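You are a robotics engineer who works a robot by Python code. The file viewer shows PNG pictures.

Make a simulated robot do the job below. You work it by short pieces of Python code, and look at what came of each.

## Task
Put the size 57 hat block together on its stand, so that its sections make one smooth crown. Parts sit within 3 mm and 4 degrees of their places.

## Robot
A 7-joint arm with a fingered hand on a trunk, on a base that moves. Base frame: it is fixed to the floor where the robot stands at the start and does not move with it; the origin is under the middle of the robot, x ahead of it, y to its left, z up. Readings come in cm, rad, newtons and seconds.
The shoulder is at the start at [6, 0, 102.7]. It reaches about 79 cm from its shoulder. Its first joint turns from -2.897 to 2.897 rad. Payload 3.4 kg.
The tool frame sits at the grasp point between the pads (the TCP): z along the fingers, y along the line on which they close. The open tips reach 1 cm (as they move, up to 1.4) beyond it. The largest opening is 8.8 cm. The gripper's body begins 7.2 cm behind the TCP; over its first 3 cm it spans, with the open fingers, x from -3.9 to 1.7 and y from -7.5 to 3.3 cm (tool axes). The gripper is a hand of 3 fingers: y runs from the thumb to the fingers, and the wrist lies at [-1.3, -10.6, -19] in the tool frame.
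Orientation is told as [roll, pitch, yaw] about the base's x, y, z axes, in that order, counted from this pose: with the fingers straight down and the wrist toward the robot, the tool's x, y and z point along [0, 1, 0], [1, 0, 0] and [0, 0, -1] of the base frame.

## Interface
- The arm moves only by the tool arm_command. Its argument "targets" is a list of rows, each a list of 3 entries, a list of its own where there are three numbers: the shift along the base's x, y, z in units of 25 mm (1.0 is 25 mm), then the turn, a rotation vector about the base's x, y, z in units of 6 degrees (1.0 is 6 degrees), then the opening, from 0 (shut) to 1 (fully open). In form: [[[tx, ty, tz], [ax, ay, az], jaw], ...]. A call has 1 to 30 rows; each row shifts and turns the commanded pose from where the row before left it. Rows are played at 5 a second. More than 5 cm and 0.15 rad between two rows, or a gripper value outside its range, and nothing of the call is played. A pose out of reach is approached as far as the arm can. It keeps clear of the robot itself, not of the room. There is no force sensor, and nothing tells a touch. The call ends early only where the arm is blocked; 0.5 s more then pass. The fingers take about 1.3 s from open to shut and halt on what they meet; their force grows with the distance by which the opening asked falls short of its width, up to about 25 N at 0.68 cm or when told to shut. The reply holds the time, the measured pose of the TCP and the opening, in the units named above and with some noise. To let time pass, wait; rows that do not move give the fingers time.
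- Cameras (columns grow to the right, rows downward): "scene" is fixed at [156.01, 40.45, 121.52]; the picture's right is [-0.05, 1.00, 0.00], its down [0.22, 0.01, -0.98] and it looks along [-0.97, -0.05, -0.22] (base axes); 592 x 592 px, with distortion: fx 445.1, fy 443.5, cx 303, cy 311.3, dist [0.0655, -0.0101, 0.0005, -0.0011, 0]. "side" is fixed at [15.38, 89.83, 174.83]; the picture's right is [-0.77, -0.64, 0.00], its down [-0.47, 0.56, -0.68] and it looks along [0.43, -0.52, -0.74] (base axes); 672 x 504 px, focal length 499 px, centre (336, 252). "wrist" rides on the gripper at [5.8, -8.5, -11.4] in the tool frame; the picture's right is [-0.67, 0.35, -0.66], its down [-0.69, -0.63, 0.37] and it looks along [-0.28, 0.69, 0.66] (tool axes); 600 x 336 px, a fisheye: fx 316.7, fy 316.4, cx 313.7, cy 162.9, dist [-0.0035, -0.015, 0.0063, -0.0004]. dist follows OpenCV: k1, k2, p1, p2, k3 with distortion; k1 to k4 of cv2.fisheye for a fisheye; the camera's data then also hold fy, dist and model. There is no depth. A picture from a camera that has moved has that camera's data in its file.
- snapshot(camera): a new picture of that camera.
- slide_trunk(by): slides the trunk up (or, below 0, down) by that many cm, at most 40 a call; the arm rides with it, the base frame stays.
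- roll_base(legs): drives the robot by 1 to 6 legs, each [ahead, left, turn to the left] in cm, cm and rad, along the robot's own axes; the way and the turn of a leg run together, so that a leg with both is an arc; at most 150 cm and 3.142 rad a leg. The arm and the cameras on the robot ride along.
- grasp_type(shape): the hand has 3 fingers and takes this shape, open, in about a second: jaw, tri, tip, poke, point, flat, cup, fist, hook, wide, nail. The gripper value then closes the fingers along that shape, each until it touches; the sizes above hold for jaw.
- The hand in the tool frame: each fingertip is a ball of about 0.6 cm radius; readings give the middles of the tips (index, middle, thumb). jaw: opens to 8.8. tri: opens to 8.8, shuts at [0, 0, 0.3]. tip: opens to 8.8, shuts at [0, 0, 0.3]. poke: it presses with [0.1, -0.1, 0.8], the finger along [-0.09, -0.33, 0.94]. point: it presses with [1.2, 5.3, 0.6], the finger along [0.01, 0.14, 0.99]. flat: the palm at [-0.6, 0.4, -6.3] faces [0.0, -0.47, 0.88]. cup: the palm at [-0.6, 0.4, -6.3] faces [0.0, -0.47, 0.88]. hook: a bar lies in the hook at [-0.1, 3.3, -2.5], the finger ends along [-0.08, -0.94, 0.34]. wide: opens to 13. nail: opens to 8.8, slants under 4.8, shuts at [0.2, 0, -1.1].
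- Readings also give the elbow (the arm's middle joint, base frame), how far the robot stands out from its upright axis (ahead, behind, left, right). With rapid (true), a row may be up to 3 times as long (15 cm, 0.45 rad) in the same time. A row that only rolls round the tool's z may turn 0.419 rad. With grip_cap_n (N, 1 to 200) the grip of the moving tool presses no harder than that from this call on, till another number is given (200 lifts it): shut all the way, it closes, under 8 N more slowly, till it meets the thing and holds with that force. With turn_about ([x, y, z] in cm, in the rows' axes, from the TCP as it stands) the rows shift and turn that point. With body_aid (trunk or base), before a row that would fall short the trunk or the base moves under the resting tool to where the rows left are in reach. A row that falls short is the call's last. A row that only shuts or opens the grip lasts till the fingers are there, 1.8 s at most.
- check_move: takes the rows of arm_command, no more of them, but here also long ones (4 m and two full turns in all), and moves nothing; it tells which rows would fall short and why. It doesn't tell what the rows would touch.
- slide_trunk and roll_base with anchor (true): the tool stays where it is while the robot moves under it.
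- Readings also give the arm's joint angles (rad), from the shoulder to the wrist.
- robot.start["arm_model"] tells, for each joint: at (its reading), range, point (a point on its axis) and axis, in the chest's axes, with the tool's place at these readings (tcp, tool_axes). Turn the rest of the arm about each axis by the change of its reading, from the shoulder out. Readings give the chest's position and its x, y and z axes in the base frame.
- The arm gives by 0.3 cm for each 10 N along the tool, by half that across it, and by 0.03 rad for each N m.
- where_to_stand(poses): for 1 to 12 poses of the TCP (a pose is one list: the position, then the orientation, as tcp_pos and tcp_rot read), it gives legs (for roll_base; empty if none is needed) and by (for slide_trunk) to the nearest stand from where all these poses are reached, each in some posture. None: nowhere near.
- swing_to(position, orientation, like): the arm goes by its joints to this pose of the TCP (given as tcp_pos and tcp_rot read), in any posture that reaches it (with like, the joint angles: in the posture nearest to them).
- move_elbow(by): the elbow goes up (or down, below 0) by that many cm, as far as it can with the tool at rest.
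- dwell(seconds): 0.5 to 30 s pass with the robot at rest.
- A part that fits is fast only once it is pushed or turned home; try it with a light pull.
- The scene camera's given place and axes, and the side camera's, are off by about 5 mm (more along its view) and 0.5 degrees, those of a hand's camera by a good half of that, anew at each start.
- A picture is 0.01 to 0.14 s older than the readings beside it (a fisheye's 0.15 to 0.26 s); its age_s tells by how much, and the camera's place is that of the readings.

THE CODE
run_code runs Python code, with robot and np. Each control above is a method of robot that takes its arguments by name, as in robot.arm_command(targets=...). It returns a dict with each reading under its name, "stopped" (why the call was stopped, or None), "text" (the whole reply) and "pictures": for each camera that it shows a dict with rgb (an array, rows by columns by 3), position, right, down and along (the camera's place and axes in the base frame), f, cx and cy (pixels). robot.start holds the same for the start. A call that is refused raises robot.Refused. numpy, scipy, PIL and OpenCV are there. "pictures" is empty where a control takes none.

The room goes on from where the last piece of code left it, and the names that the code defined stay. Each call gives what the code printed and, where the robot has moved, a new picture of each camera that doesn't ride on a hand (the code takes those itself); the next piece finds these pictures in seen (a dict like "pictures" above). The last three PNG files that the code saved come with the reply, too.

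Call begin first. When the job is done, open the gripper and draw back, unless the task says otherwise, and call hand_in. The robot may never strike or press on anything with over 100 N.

Request:
begin()

```text
The code runs in /workdir/runs/start0.
clock: 0.0
tcp_pos: [33.75, 31.92, 120.51]
tcp_rot: [-0.001, 0.0, -0.001]
gripper_width: 8.78
shape: jaw
fingertips: [[0.47, 4.92, 0.23], [-0.92, 4.99, 0.31], [-0.02, -5.02, 0.09]]
joint angles: [-1.105, 0.101, -0.056, 1.211, -0.546, 1.487, 1.002]
elbow: [8.66, 5.34, 128.32]
trunk travel left (down, up): [-50.0, 9.0]
robot x, y, heading: [0.24, -0.05, -0.002]
stands out: [40.2, 26.2, 39.7, 27.6]
chest position: [-0.1, 0.17, 102.64]
chest axes: [[1.0, 0.0, 0.0006], [0.0, 1.0, -0.001], [-0.0006, 0.001, 1.0]]
at 0 s; pictures: scene, side
```

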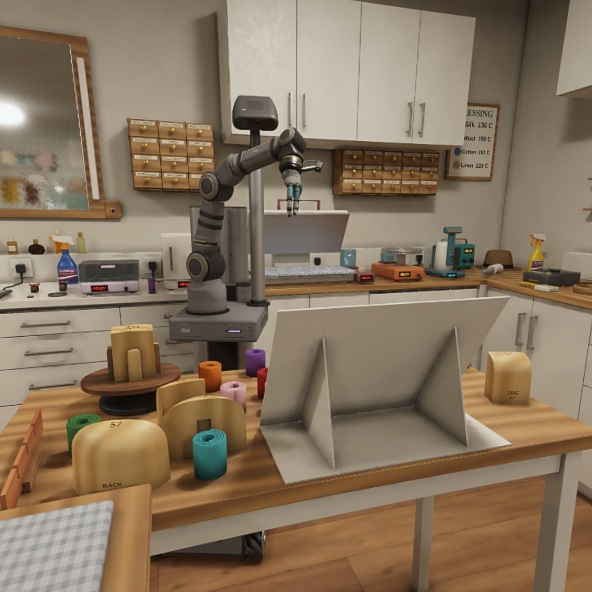

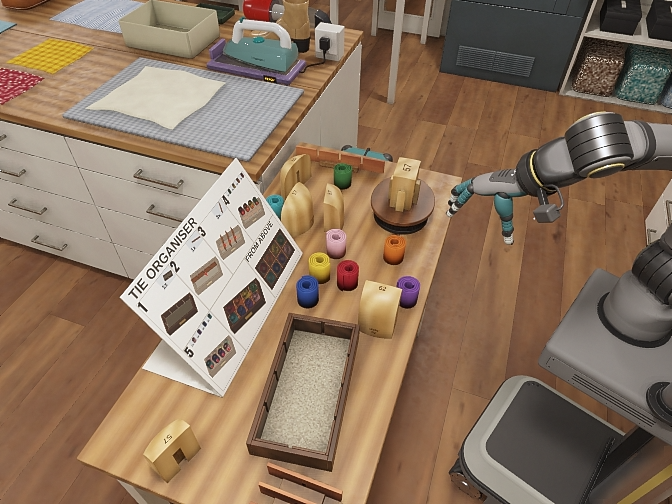

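```python
import numpy as np, cv2
from PIL import Image
print(robot.start.keys())
for k,v in robot.start.items():
    if k!='pictures': print(k, v)
P=robot.start['pictures']
for k,v in P.items():
    print(k,{a:b for a,b in v.items() if a!='rgb'})
def crop(rgb,box,s,name):
    im=Image.fromarray(rgb).crop(box); im=im.resize((int(im.width*s),int(im.height*s)),Image.LANCZOS); im.save(name)
crop(P['scene']['rgb'],(0,300,300,520),4,'a.png')
crop(P['side']['rgb'],(250,130,470,350),5,'b.png')
w=robot.snapshot(camera='wrist')
print(w.keys())
print({a:b for a,b in w['pictures']['wrist'].items() if a!='rgb'})
crop(w['pictures']['wrist']['rgb'],(0,0,600,336),2,'c.png')
```

```text
dict_keys(['stopped', 'text', 'clock', 'tcp_pos', 'tcp_rot', 'gripper_width', 'shape', 'fingertips', 'joint angles', 'elbow', 'trunk travel left (down, up)', 'robot x, y, heading', 'stands out', 'chest position', 'chest axes', 'pictures', 'arm_model'])
stopped None
text clock: 0.0
tcp_pos: [33.75, 31.92, 120.51]
tcp_rot: [-0.001, 0.0, -0.001]
gripper_width: 8.78
shape: jaw
fingertips: [[0.47, 4.92, 0.23], [-0.92, 4.99, 0.31], [-0.02, -5.02, 0.09]]
joint angles: [-1.105, 0.101, -0.056, 1.211, -0.546, 1.487, 1.002]
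elbow: [8.66, 5.34, 128.32]
trunk travel left (down, up): [-50.0, 9.0]
robot x, y, heading: [0.24, -0.05, -0.002]
stands out: [40.2, 26.2, 39.7, 27.6]
chest position: [-0.1, 0.17, 102.64]
chest axes: [[1.0, 0.0, 0.0006], [0.0, 1.0, -0.001], [-0.0006, 0.001, 1.0]]
clock 0.0
tcp_pos [33.75, 31.92, 120.51]
tcp_rot [-0.001, 0.0, -0.001]
gripper_width 8.78
shape jaw
fingertips [[0.47, 4.92, 0.23], [-0.92, 4.99, 0.31], [-0.02, -5.02, 0.09]]
joint angles [-1.105, 0.101, -0.056, 1.211, -0.546, 1.487, 1.002]
elbow [8.66, 5.34, 128.32]
trunk travel left (down, up) [-50.0, 9.0]
robot x, y, heading [0.24, -0.05, -0.002]
stands out [40.2, 26.2, 39.7, 27.6]
chest position [-0.1, 0.17, 102.64]
chest axes [[1.0, 0.0, 0.0006], [0.0, 1.0, -0.001], [-0.0006, 0.001, 1.0]]
arm_model {'at': [-1.10497, 0.10123, -0.05568, 1.21073, -0.54594, 1.4865, 1.00095], 'range': [[-2.86234, 2.86234], [-1.46608, 2.05949], [-2.56563, 2.56563], [0.03491, 2.56563], [-2.86234, 2.86234], [-2.00713, 2.00713], [-3.00197, 3.00197]], 'point': [[6.05, -0.09, -15.32], [6.06, -0.1, 0.03], [6.42, 0.59, 7.8], [8.96, 5.17, 25.59], [13.28, 12.76, 31.46], [23.42, 30.47, 36.88], [27.63, 30.48, 31.29]], 'axis': [[-0.0006, 0.001, -1.0], [-0.8935, 0.4491, 0.001], [0.046, 0.0893, 0.9949], [-0.8673, 0.4978, -0.0046], [0.4801, 0.8388, 0.2567], [-0.6728, 0.5399, -0.5057], [0.6013, 0.0008, -0.799]], 'slides': [False, False, False, False, False, False, False], 'tcp': [34.0, 31.76, 17.89], 'tool_axes': [[0.0, 1.0, 0.001], [1.0, 0.0, -0.0007], [-0.0007, 0.001, -1.0]]}
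scene {'position': array([156.01,  40.45, 121.52]), 'right': array([-0.0497,  0.9988,  0.    ]), 'down': array([ 0.22  ,  0.011 , -0.9754]), 'along': array([-0.9742, -0.0485, -0.2203]), 'f': 445.1, 'cx': 303.0, 'cy': 311.3, 'fy': 443.5, 'dist': array([ 0.0655, -0.0101,  0.0005, -0.0011,  0.    ]), 'model': 'radial', 'age_s': 0.122}
wrist {'position': array([ 25.42,  37.84, 131.78]), 'right': array([ 0.3479, -0.6686,  0.6572]), 'down': array([-0.6296, -0.6861, -0.3646]), 'along': array([ 0.6947, -0.2868, -0.6596]), 'f': 316.7, 'cx': 313.7, 'cy': 162.9, 'fy': 316.4, 'dist': array([-0.0035, -0.015 ,  0.0063, -0.0004]), 'model': 'fisheye', 'age_s': 0.197}
side {'position': array([ 15.38,  89.83, 174.83]), 'right': array([-0.7665, -0.6422,  0.    ]), 'down': array([-0.4727,  0.5643, -0.6769]), 'along': array([ 0.4347, -0.5188, -0.7361]), 'f': 499.3, 'cx': 336.0, 'cy': 252.0, 'age_s': 0.122}
dict_keys(['stopped', 'text', 'taken', 'pictures'])
{'position': array([ 25.42,  37.84, 131.78]), 'right': array([ 0.3479, -0.6686,  0.6572]), 'down': array([-0.6296, -0.6861, -0.3646]), 'along': array([ 0.6947, -0.2868, -0.6596]), 'f': 316.7, 'cx': 313.7, 'cy': 162.9, 'fy': 316.4, 'dist': array([-0.0035, -0.015 ,  0.0063, -0.0004]), 'model': 'fisheye', 'age_s': 0.197}
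at 0 s; pictures: a.png, b.png, c.png
```

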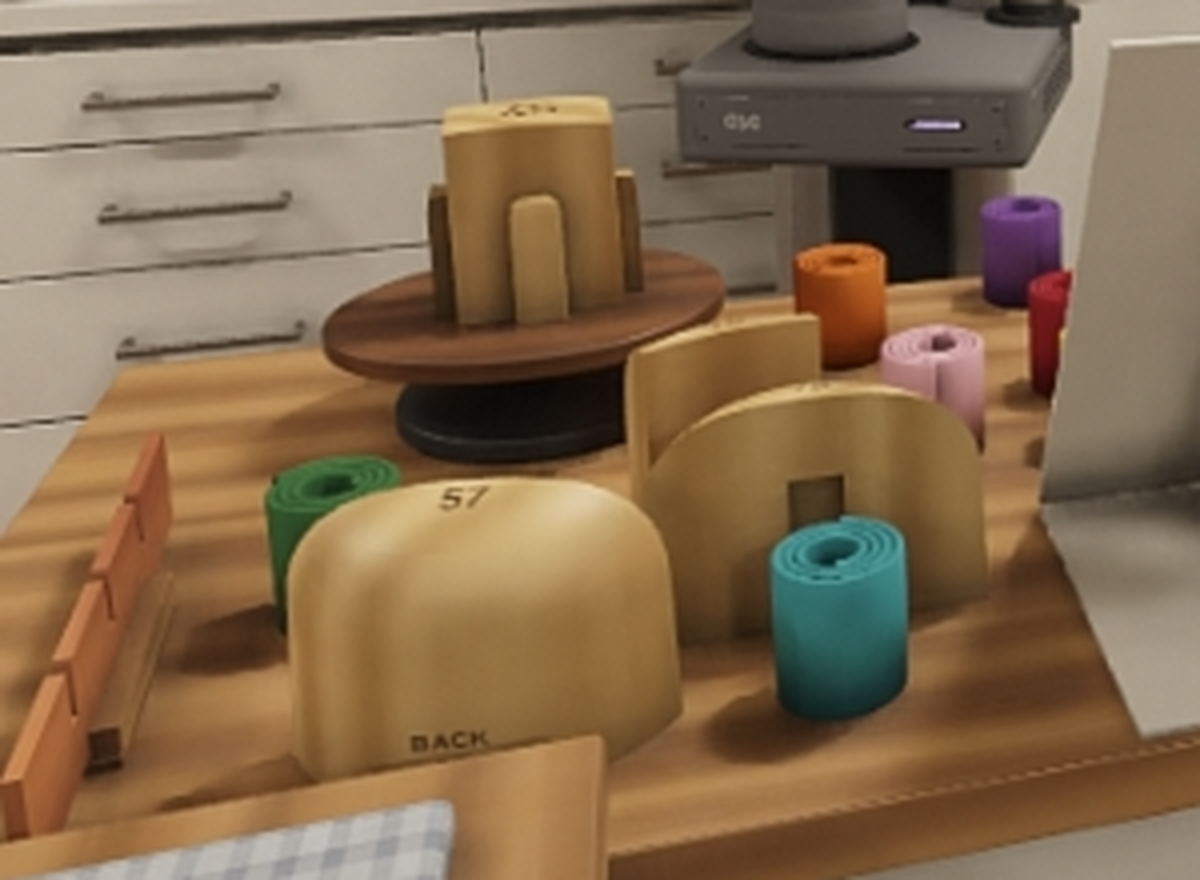

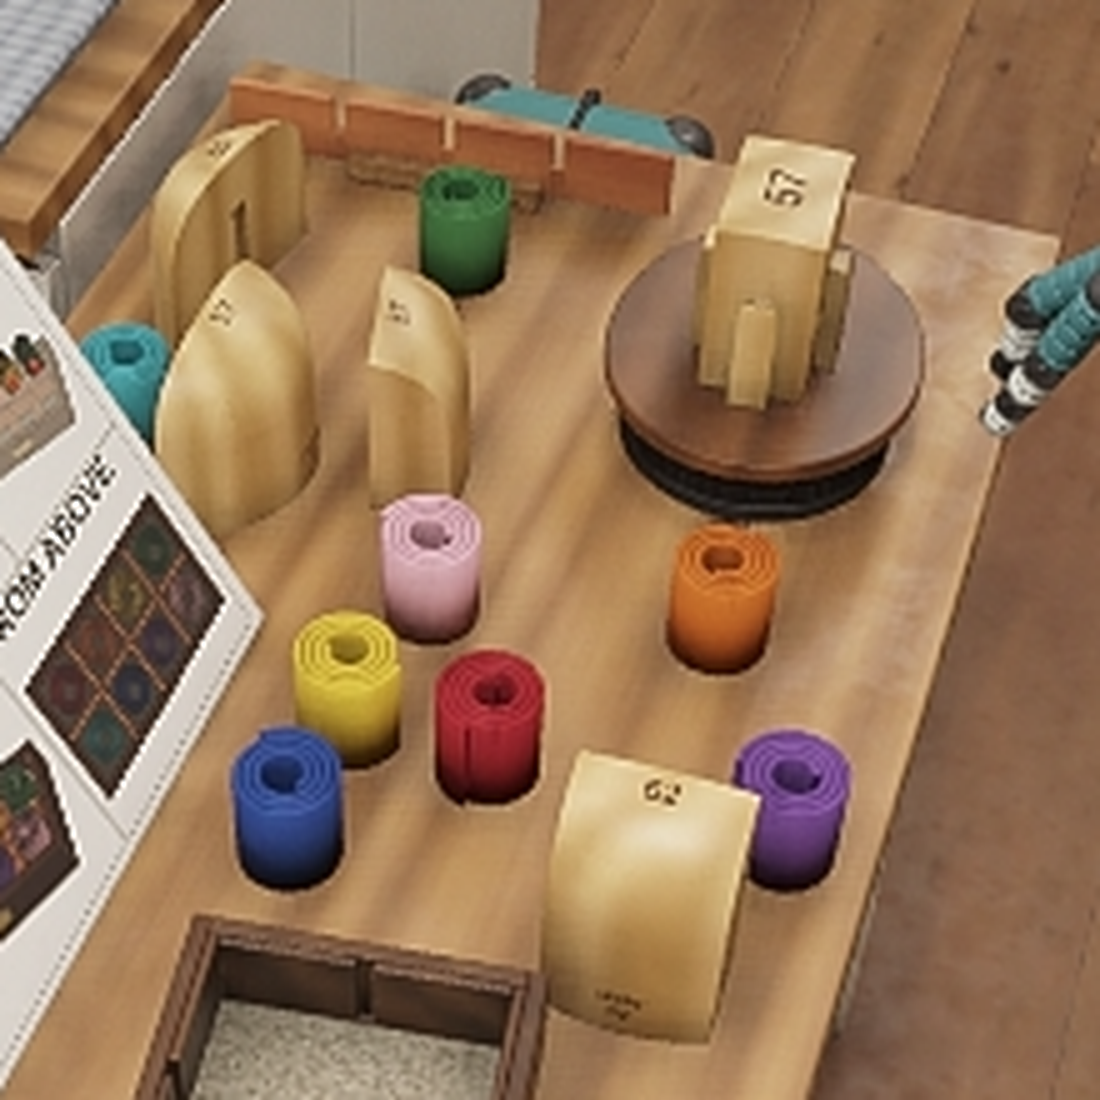

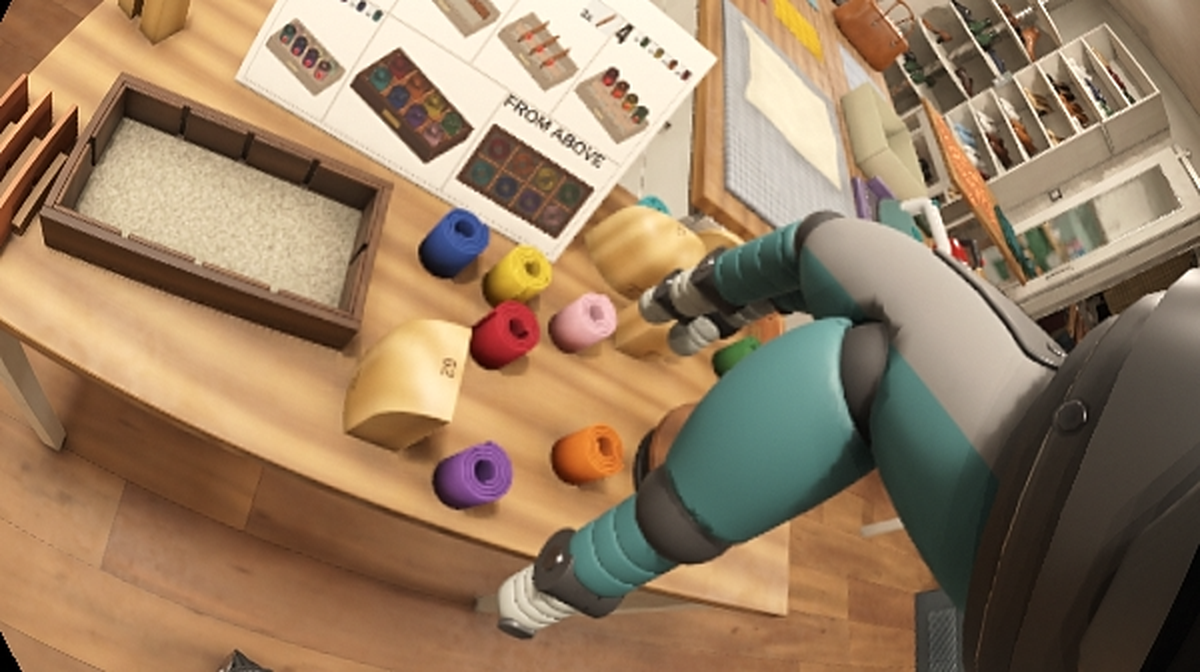

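```python
from scipy.spatial.transform import Rotation as Rot
from scipy.optimize import least_squares
def Rcam(c): return np.array([c['right'],c['down'],c['along']],float)
def Kmat(c): return np.array([[c['f'],0,c['cx']],[0,c.get('fy',c['f']),c['cy']],[0,0,1.]])
def ray(c,uv):
    uv=np.array(uv,float).reshape(-1,1,2)
    m=c.get('model')
    if m=='fisheye':
        xd=(uv[:,0,0]-c['cx'])/c['f']; yd=(uv[:,0,1]-c['cy'])/c['fy']
        td=np.hypot(xd,yd); k=c['dist']; t=td.copy()
        for _ in range(20):
            t=td/(1+k[0]*t**2+k[1]*t**4+k[2]*t**6+k[3]*t**8)
        s=np.sin(t)/np.maximum(td,1e-9)
        d=np.c_[xd*s,yd*s,np.cos(t)]
    else:
        if m=='radial': n=cv2.undistortPoints(uv,Kmat(c),np.array(c['dist'],float)).reshape(-1,2)
        else: n=cv2.undistortPoints(uv,Kmat(c),np.zeros(5)).reshape(-1,2)
        d=np.c_[n,np.ones(len(n))]
    d=d@Rcam(c); d/=np.linalg.norm(d,axis=1)[:,None]
    return d[0] if len(d)==1 else d
def proj(c,X):
    X=np.array(X,float).reshape(-1,3)
    p=(X-np.array(c['position']))@Rcam(c).T
    m=c.get('model')
    if m=='fisheye':
        r=np.hypot(p[:,0],p[:,1]); t=np.arctan2(r,p[:,2]); k=c['dist']
        td=t*(1+k[0]*t**2+k[1]*t**4+k[2]*t**6+k[3]*t**8)
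        x=p[:,0]/np.maximum(r,1e-9)*td; y=p[:,1]/np.maximum(r,1e-9)*td
    else:
        x=p[:,0]/p[:,2]; y=p[:,1]/p[:,2]
        if m=='radial':
            k1,k2,p1,p2,k3=c['dist']; r2=x*x+y*y; s=1+k1*r2+k2*r2**2+k3*r2**3
            x,y=x*s+2*p1*x*y+p2*(r2+2*x*x), y*s+p1*(r2+2*y*y)+2*p2*x*y
    return np.c_[c['f']*x+c['cx'],c.get('fy',c['f'])*y+c['cy']]
def tri(obs):
    A=np.zeros((3,3));b=np.zeros(3)
    for c,uv in obs:
        d=ray(c,uv); M=np.eye(3)-np.outer(d,d); A+=M; b+=M@np.array(c['position'])
    X=np.linalg.solve(A,b)
    return X.round(2),[ (proj(c,X)[0]-uv).round(1).tolist() for c,uv in obs]
def onz(c,uv,z):
    d=ray(c,uv); p=np.array(c['position']); return (p+d*(z-p[2])/d[2]).round(2)
S=P['scene'];D=P['side'];W0=w['pictures']['wrist']
sc=lambda x,y:(x/4-.5,300+y/4-.5)
sd=lambda x,y:(250+x/5-.5,130+y/5-.5)
wr=lambda x,y:(x/2-.5,y/2-.5)
print('centre top',tri([(S,sc(528,110)),(D,sd(785,188))]))
print('orange',tri([(S,sc(842,257)),(D,sd(723,557)),(W0,wr(603,445))]))
print('purple',tri([(S,sc(1022,205)),(D,sd(793,772)),(W0,wr(486,468))]))
print('pink',tri([(S,sc(937,342)),(D,sd(430,533)),(W0,wr(597,314))]))
print('green',tri([(S,sc(335,483)),(D,sd(461,190))]))
print('teal',tri([(S,sc(835,549)),(D,sd(125,352))]))
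print('back57',tri([(S,sc(464,497)),(D,sd(219,148))]))
print('front57',tri([(S,sc(812,387)),(D,sd(222,312))]))
print('side57',tri([(S,sc(733,323)),(D,sd(398,311))]))
print('far57',tri([(S,(508,353)),(D,(168,437))]))
print('table corner',tri([(S,sc(122,368)),(D,sd(1060,238)),(W0,wr(787,613))]))
crop(S['rgb'],(460,330,560,420),8,'a.png')
crop(D['rgb'],(120,400,240,500),8,'b.png')
crop(D['rgb'],(120,150,310,400),5,'c.png')
```

```text
centre top (array([66.72,  0.48, 97.05]), [[2.3, 2.3], [1.0, -2.5]])
orange (array([59.15, 14.59, 86.47]), [[2.1, 1.9], [1.8, -2.4], [-0.3, -0.6]])
purple (array([48.93, 23.45, 86.46]), [[2.0, 1.7], [1.9, -3.4], [-1.6, -0.3]])
pink (array([71.27, 22.38, 86.33]), [[1.4, 1.9], [2.4, -2.5], [-1.4, -1.6]])
green (array([87.7 ,  0.59, 86.44]), [[2.8, 2.3], [0.9, -1.9]])
teal (array([92.48, 22.87, 86.4 ]), [[3.0, 2.0], [1.2, -1.7]])
back57 (array([96.89, 10.61, 90.65]), [[2.9, 2.4], [0.9, -1.8]])
front57 (array([87.09, 20.68, 90.78]), [[2.8, 2.1], [1.2, -1.9]])
side57 (array([80.09, 15.02, 90.84]), [[1.9, 1.6], [0.9, -1.6]])
far57 (array([59.26, 81.36, 90.72]), [[2.8, 0.1], [3.1, -1.3]])
table corner (array([ 62.46, -25.43,  80.38]), [[3.0, 2.6], [0.9, -3.0], [-0.2, 0.2]])
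at 0 s; pictures: a.png, b.png, c.png
```

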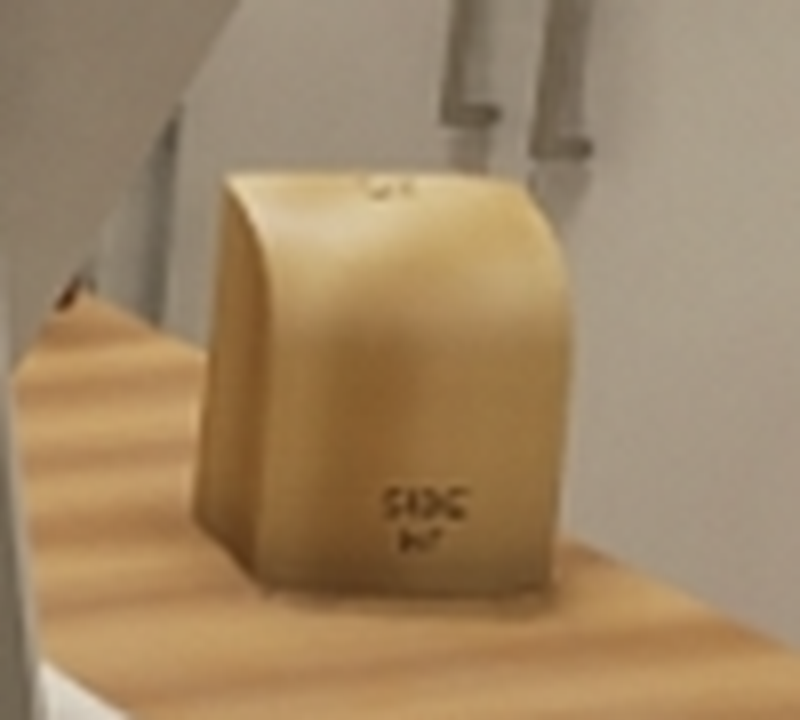

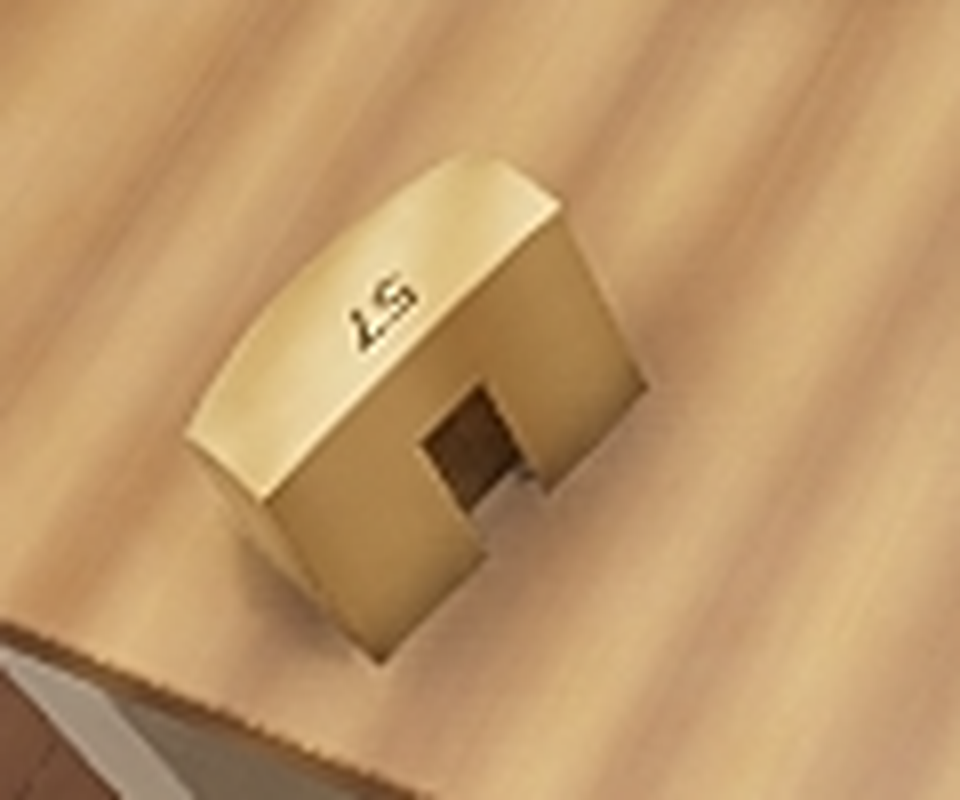

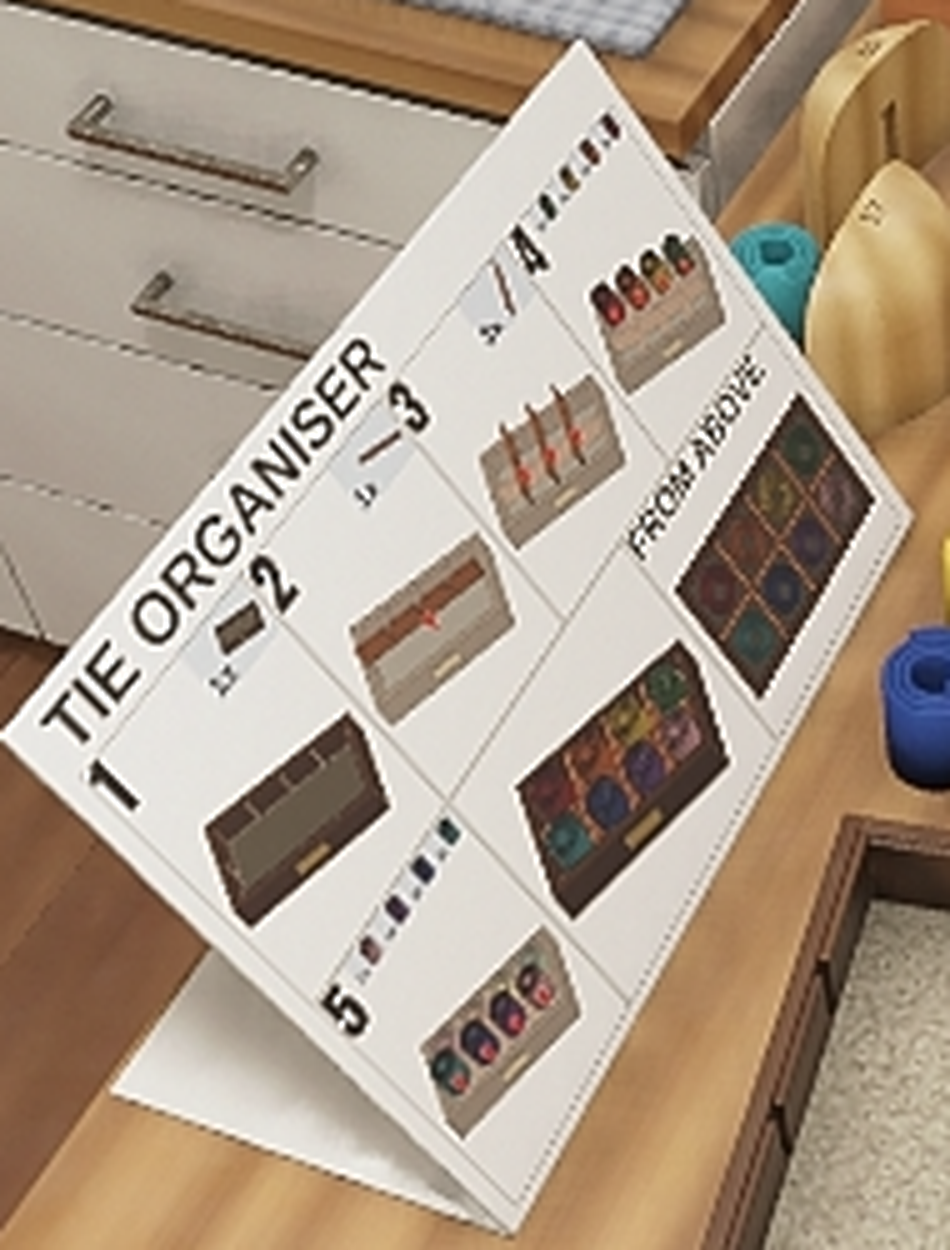

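```python
R0=np.array([[0,1,0],[1,0,0],[0,0,-1.]]).T
def rpy2R(r): return Rot.from_euler('xyz',r).as_matrix()@R0
def R2rpy(R): return Rot.from_matrix(R@R0.T).as_euler('xyz')
def Rz(d): return Rot.from_euler('z',d,degrees=True).as_matrix()
def Ry(d): return Rot.from_euler('y',d,degrees=True).as_matrix()
def Rx(d): return Rot.from_euler('x',d,degrees=True).as_matrix()
ST={'last':robot.start,'jaw':1.0}
def cur():
    r=ST['last']; return np.array(r['tcp_pos'],float),rpy2R(r['tcp_rot'])
def upd(r,verbose=True):
    ST['last']=r
    if verbose: print('t',r['clock'],'pos',r['tcp_pos'],'rpy',np.degrees(r['tcp_rot']).round(1),'w',r['gripper_width'],'stop',r['stopped'],'q',r['joint angles'])
    return r
def mkrows(p0,Ra,p1,Rb,jaw,step=2.5,astep=6):
    dp=np.array(p1,float)-p0; rv=Rot.from_matrix(Rb@Ra.T).as_rotvec()
    n=int(max(1,np.ceil(np.linalg.norm(dp)/step),np.ceil(np.degrees(np.linalg.norm(rv))/astep)))
    return [[(dp/n/2.5).tolist(),(np.degrees(rv)/n/6).tolist(),jaw] for _ in range(n)]
def chk(p1,Rb=None):
    p0,Ra=cur()
    if Rb is None: Rb=Ra
    rows=mkrows(p0,Ra,p1,Rb,ST['jaw'],step=10,astep=20)
    return robot.check_move(targets=rows)['text']
def goto(p1,Rb=None,jaw=None,step=2.5,astep=6,verbose=True,**kw):
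    p0,Ra=cur()
    if Rb is None: Rb=Ra
    if jaw is not None: ST['jaw']=jaw
    rows=mkrows(p0,Ra,p1,Rb,ST['jaw'],step,astep)
    for i in range(0,len(rows),30):
        r=robot.arm_command(targets=rows[i:i+30],**kw); upd(r,False)
        if r['stopped']: break
    upd(r,verbose)
    return r
def topmap(c,z,xr,yr,s=8):
    xs=np.arange(xr[1],xr[0],-1/s); ys=np.arange(yr[1],yr[0],-1/s)
    X,Y=np.meshgrid(xs,ys,indexing='ij')
    uv=proj(c,np.c_[X.ravel(),Y.ravel(),np.full(X.size,z)]).astype(np.float32)
    return cv2.remap(c['rgb'],uv[:,0].reshape(X.shape),uv[:,1].reshape(X.shape),cv2.INTER_CUBIC)
m=topmap(D,80,(-30,130),(-50,110),6)
for x in range(-20,130,20):
    cv2.line(m,(0,(130-x)*6),(960,(130-x)*6),(255,255,255),1); cv2.putText(m,str(x),(0,(130-x)*6),0,.5,(0,255,255),1)
for y in range(-40,110,20):
    cv2.line(m,((110-y)*6,0),((110-y)*6,960),(255,255,255),1); cv2.putText(m,str(y),((110-y)*6,12),0,.5,(0,255,255),1)
Image.fromarray(m).save('a.png')
print(chk([55,15,115],R0))
print(chk([66,0,105],R0))
print(chk([97,10,90],R0))
print(robot.where_to_stand(poses=[[97,10,88,0,0,0],[66,0,105,0,0,0]]))
```

```text
every row is in reach
fingertips at the last pose, as now bent (base frame): [[60.1, 15.5, 114.8], [60.2, 14.1, 114.7], [50.2, 15.0, 114.9]]
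every row is in reach
fingertips at the last pose, as now bent (base frame): [[71.1, 0.5, 104.8], [71.2, -0.9, 104.7], [61.2, 0.0, 104.9]]
would fall short: row 5, 6, 7, 8 (row 5: the arm is stretched; short by 7.9 cm and 0.0 rad; no clear posture reaches the last pose from here; it does with the base 30.0 cm ahead and 0.0 to the left; with body_aid the robot looks for a place from which the rows are in reach)
fingertips at the last pose, as now bent (base frame): [[102.1, 10.5, 89.9], [102.2, 9.1, 89.8], [92.2, 10.0, 90.0]]
{'stopped': None, 'text': 'legs: [[45.0, 7.5, 0.0], [0.0, 0.0, 0.262]]\nby: -20.0', 'legs': [[45.0, 7.5, 0.0], [0.0, 0.0, 0.262]], 'by': -20.0, 'pictures': {}}
at 0 s; pictures: scene, side, a.png
```

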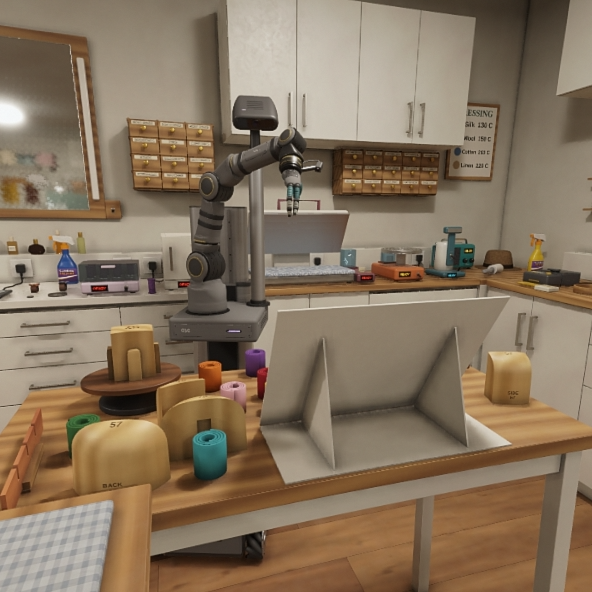

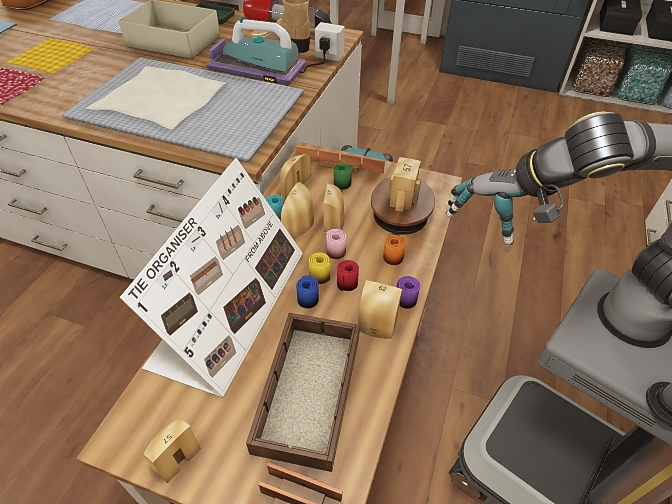

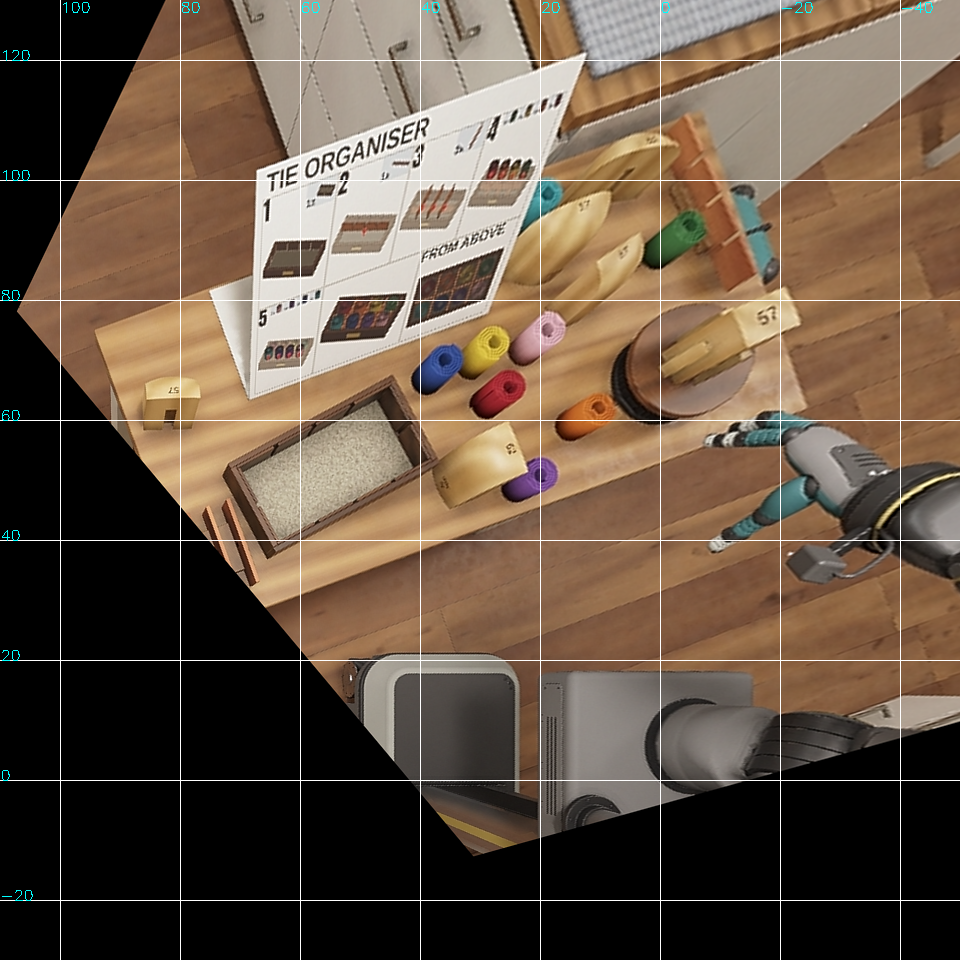

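```python
r=upd(robot.roll_base(legs=[[22.6,-4.5,0],[0,0,0.35]]))
print(r['text'])
SN={}
def snap(name,s=2,save='a.png'):
    r=robot.snapshot(camera='wrist'); c=r['pictures']['wrist']; c['tcp']=cur(); SN[name]=c
    if save: crop(c['rgb'],(0,0,600,336),s,save)
    return c
c=snap('s0')
```

```text
t 2.8 pos [43.37, 37.15, 120.48] rpy [-0.1 -0.1 19.9] w 8.79 stop None q [-1.105, 0.101, -0.056, 1.21, -0.548, 1.487, 1.002]
clock: 2.8
tcp_pos: [43.37, 37.15, 120.48]
tcp_rot: [-0.002, -0.001, 0.348]
gripper_width: 8.79
shape: jaw
fingertips: [[0.47, 4.92, 0.23], [-0.92, 4.99, 0.31], [-0.02, -5.02, 0.09]]
joint angles: [-1.105, 0.101, -0.056, 1.21, -0.548, 1.487, 1.002]
elbow: [29.1, 3.33, 128.22]
trunk travel left (down, up): [-50.0, 9.0]
robot x, y, heading: [22.33, -4.69, 0.35]
stands out: [40.3, 24.8, 39.7, 26.9]
chest position: [22.55, -4.4, 102.68]
chest axes: [[0.9396, 0.3421, 0.0004], [-0.3421, 0.9396, -0.001], [-0.0007, 0.0008, 1.0]]
at 3 s; pictures: scene, side, a.png
```

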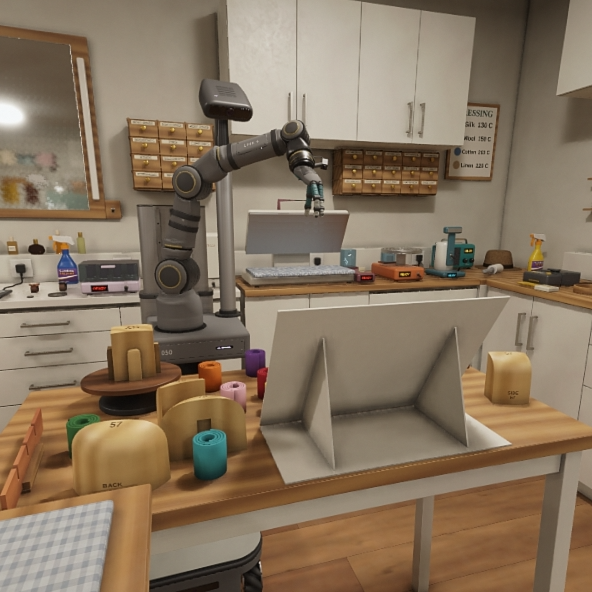

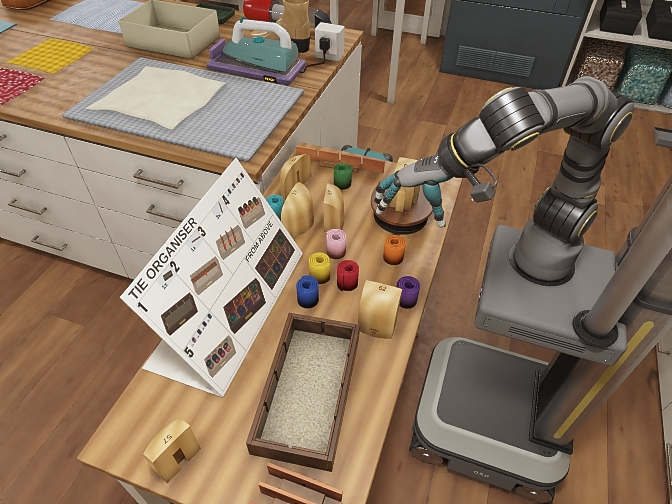

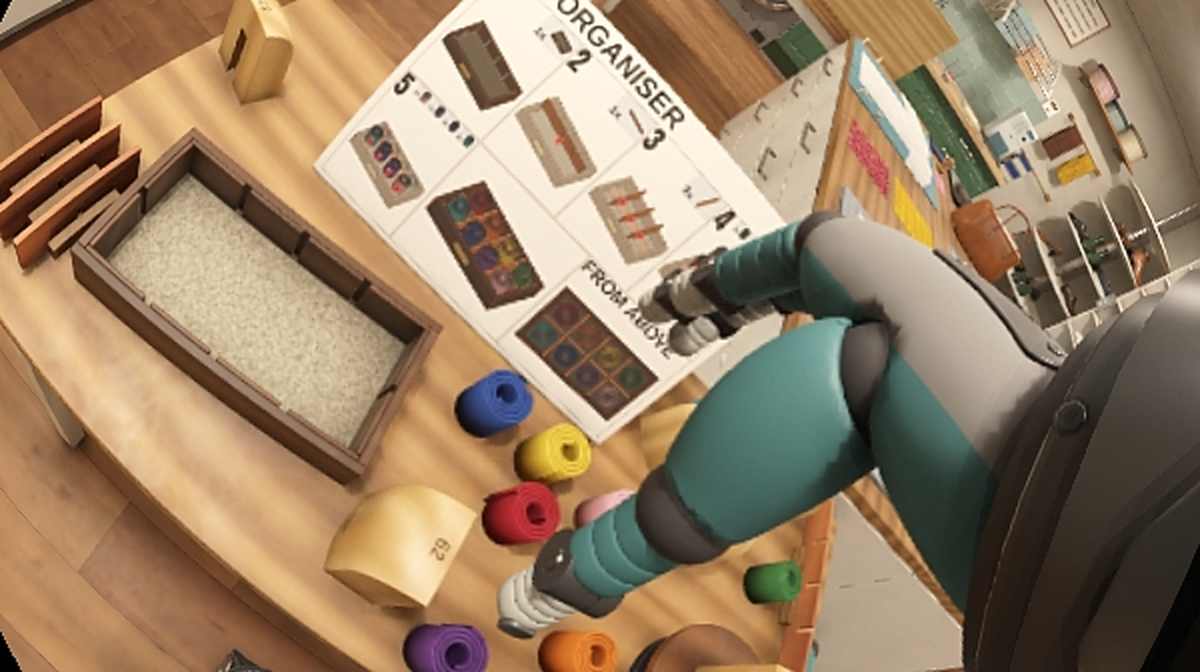

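```python
p,R=cur()
camT=R.T@(c['position']-p); print(camT)
RcT=Rcam(c)@R   # rows: right, down, along in the tool frame
print(RcT)
def lookpose(target,dist,R,px=(200,130)):
    cc=dict(SN['s0']); cc['position']=np.zeros(3); cc['right'],cc['down'],cc['along']=RcT
    d=R@ray(cc,px)
    return np.array(target)-d*dist-R@camT
def ori(yaw,pitch=0,roll=0): return rpy2R(np.radians([roll,pitch,yaw]))
C=np.array([66.7,0.5,92])
for yaw in (20,-30,70,-70,110):
    q=lookpose(C,30,ori(yaw)); print(yaw,q.round(1),chk(q,ori(yaw)))
```

```text
[  5.95749014  -8.35067554 -11.28029384]
[[-0.66934941  0.3487083  -0.65601423]
 [-0.68637515 -0.62842916  0.36614523]
 [-0.28467024  0.69533355  0.65986632]]
20 [ 60.4  -9.4 104.9] every row is in reach
fingertips at the last pose, as now bent (base frame): [[64.9, -7.3, 104.8], [65.5, -8.6, 104.7], [55.8, -11.2, 104.9]]
-30 [ 55.1  -1.  104.9] every row is in reach
fingertips at the last pose, as now bent (base frame): [[59.6, -3.1, 104.8], [59.0, -4.4, 104.7], [50.8, 1.4, 104.9]]
70 [ 70.2 -10.7 104.9] every row is in reach
fingertips at the last pose, as now bent (base frame): [[71.5, -6.0, 104.8], [72.9, -6.4, 104.7], [68.6, -15.5, 104.9]]
-70 [ 56.8   6.8 104.9] every row is in reach
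fingertips at the last pose, as now bent (base frame): [[59.1, 2.3, 104.8], [57.8, 1.7, 104.7], [55.2, 11.4, 104.9]]
110 [ 76.6  -5.8 104.9] would fall short: row 6 (row 6: joint 6 at its end (1 is at the shoulder); short by 1.9 cm and 0.052 rad; the last pose is in reach with the trunk moved by 5.0 cm; with body_aid the robot looks for a place from which the rows are in reach)
fingertips at the last pose, as now bent (base frame): [[74.5, -1.5, 104.8], [75.8, -0.9, 104.7], [78.4, -10.6, 104.9]]
at 3 s; pictures: scene, side
```

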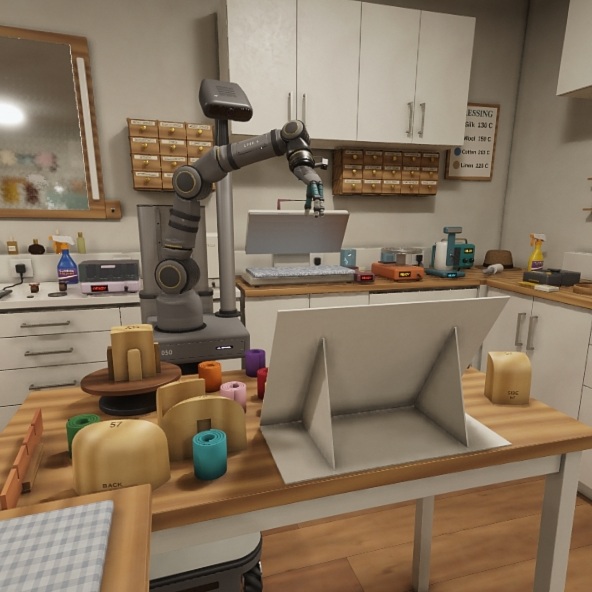

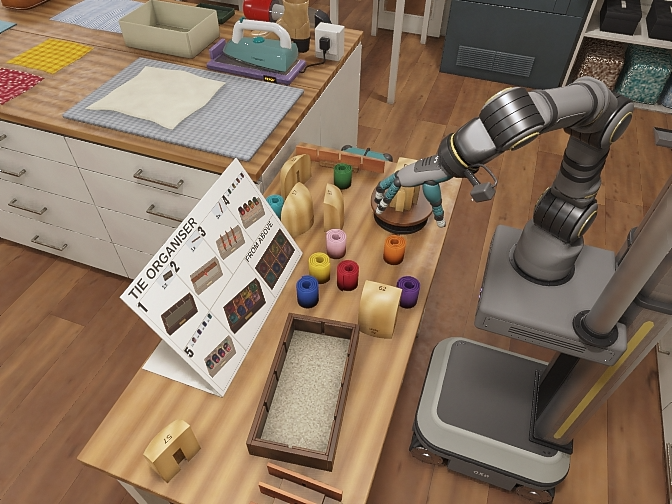

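```python
camT=np.array([5.85,-8.45,-11.35])
goto([58,-5,115],ori(20))
goto(lookpose(C,30,ori(20)),ori(20)); snap('c1',2,'a.png')
goto(lookpose(C,30,ori(70)),ori(70)); snap('c2',2,'b.png')
goto(lookpose(C,30,ori(20)),ori(20))
goto(lookpose(C,30,ori(-50)),ori(-50)); snap('c3',2,'c.png')
```

```text
t 7.6 pos [58.05, -5.12, 115.04] rpy [-0.2 -0.2 19.9] w 8.79 stop None q [-0.89, -0.967, -0.702, 1.939, -0.724, 1.325, 0.171]
t 9.2 pos [60.32, -9.05, 104.88] rpy [ 0.2  0.3 19.9] w 8.79 stop None q [-0.853, -1.098, -0.963, 2.159, -0.89, 1.107, 0.096]
t 11.4 pos [70.19, -10.73, 104.79] rpy [ 0.1 -0.2 70.1] w 8.79 stop None q [-1.543, -1.199, -1.302, 1.361, -0.707, 1.52, -0.932]
t 13.6 pos [60.56, -9.23, 105.14] rpy [-0.3  0.  20. ] w 8.79 stop None q [-0.75, -0.974, -0.965, 2.155, -0.752, 1.009, -0.01]
t 17.6 pos [55.35, 3.04, 104.89] rpy [  0.1  -0.1 -49.9] w 8.79 stop None q [-0.702, -0.464, -0.365, 2.236, -0.817, 1.428, 1.752]
at 18 s; pictures: scene, side, a.png, b.png, c.png
```

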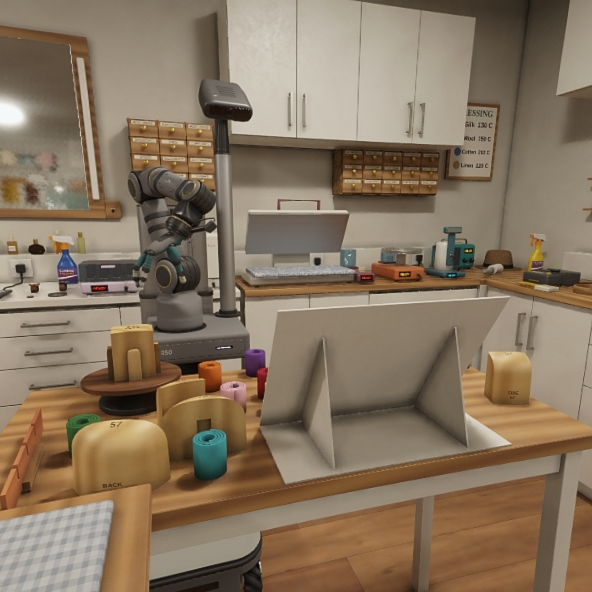

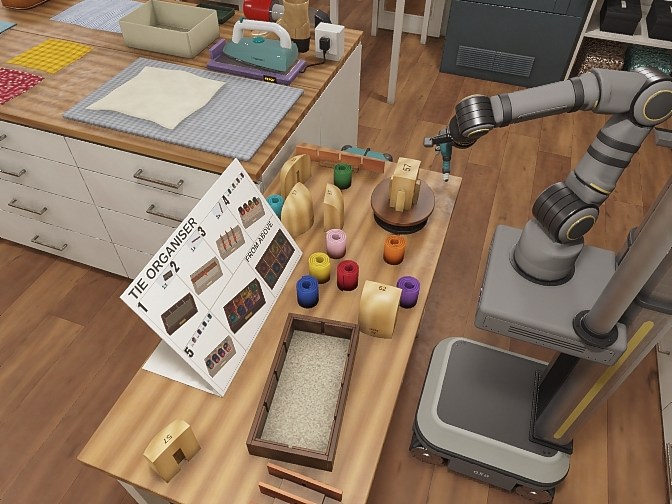

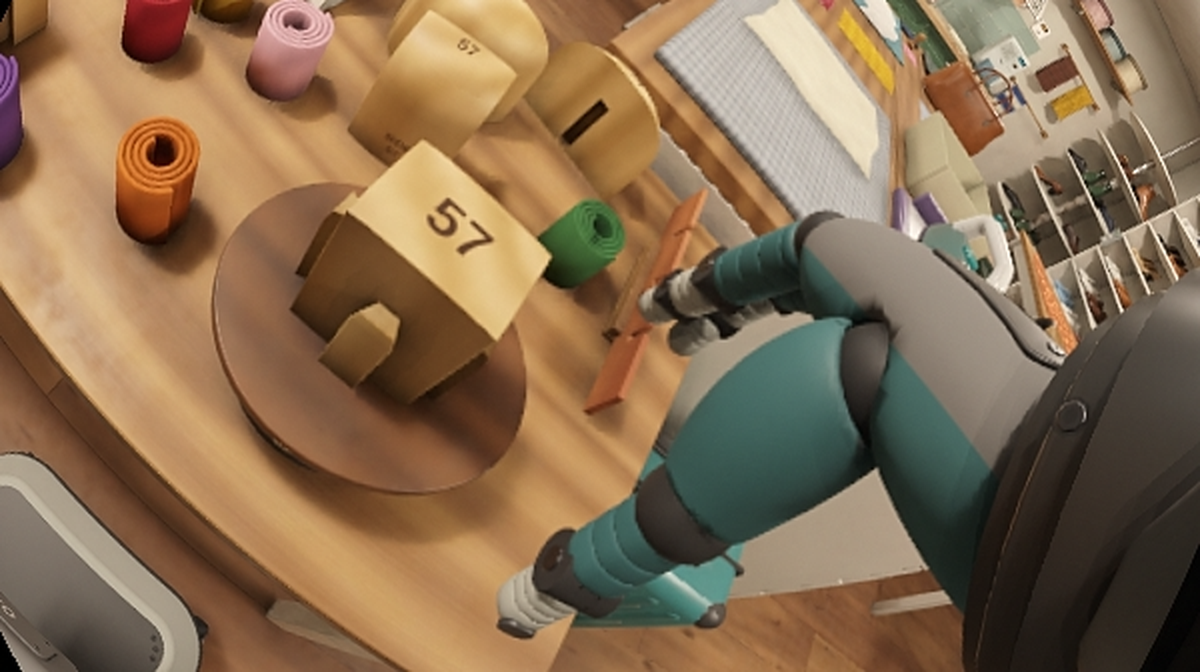

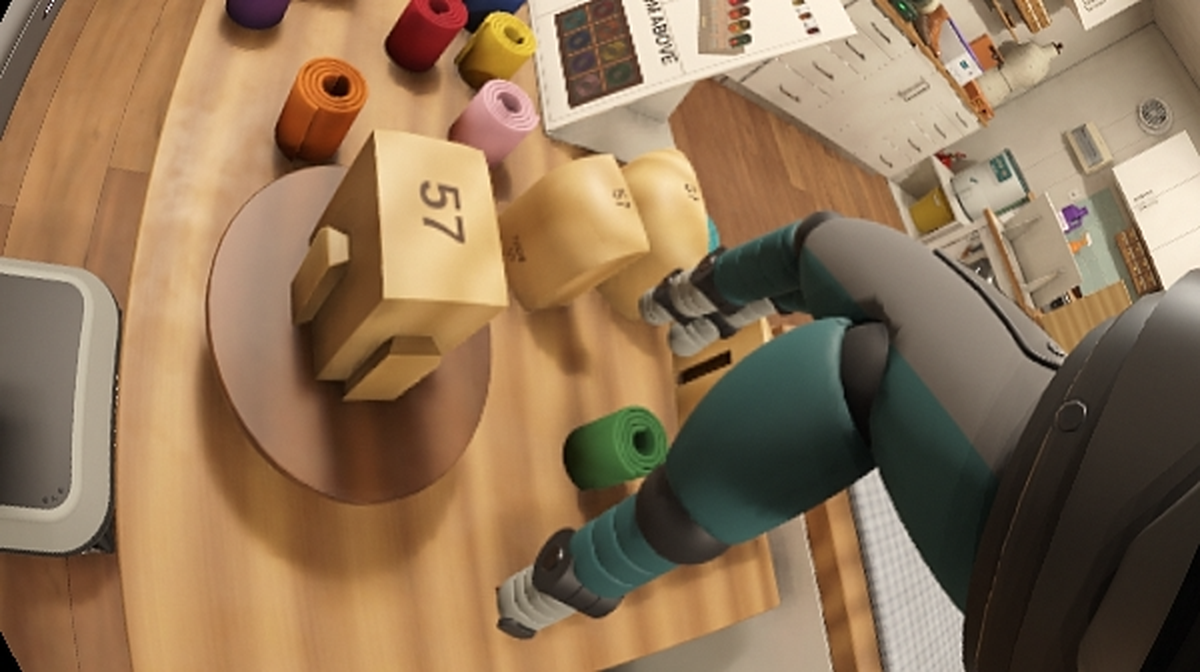

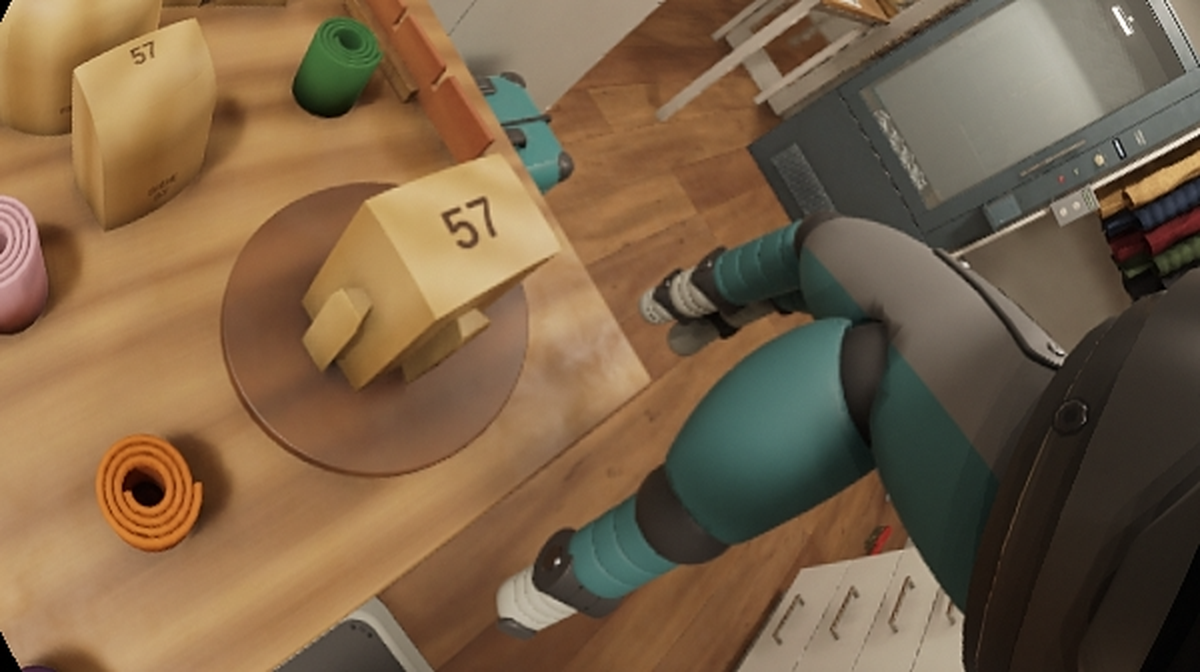

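```python
VC={}
def virt(c,target,half,n=900,name=None,save=None,up=(0,0,1),gain=1.0):
    pos=np.array(c['position'],float); a=np.array(target,float)-pos; dist=np.linalg.norm(a); a/=dist
    r=np.cross(a,np.array(up,float)); r/=np.linalg.norm(r); d=np.cross(a,r)
    f=n/2/(half/dist)
    v={'position':pos,'right':r,'down':d,'along':a,'f':f,'cx':n/2,'cy':n/2,'src':c}
    U,V=np.meshgrid(np.arange(n),np.arange(n))
    X=pos+a+np.outer((U.ravel()-n/2)/f,r)+np.outer((V.ravel()-n/2)/f,d)
    uv=proj(c,X).astype(np.float32)
    im=cv2.remap(c['rgb'],uv[:,0].reshape(n,n),uv[:,1].reshape(n,n),cv2.INTER_CUBIC)
    if gain!=1: im=(255*(im/255.)**(1/gain)).astype(np.uint8)
    v['rgb']=im
    if name: VC[name]=v
    if save: Image.fromarray(im).save(save)
    return v
for k,f in zip(('c1','c2','c3'),'abc'): virt(SN[k],C,9,900,k,f+'.png',gain=1.3)
```

```text
at 18 s; pictures: a.png, b.png, c.png
```

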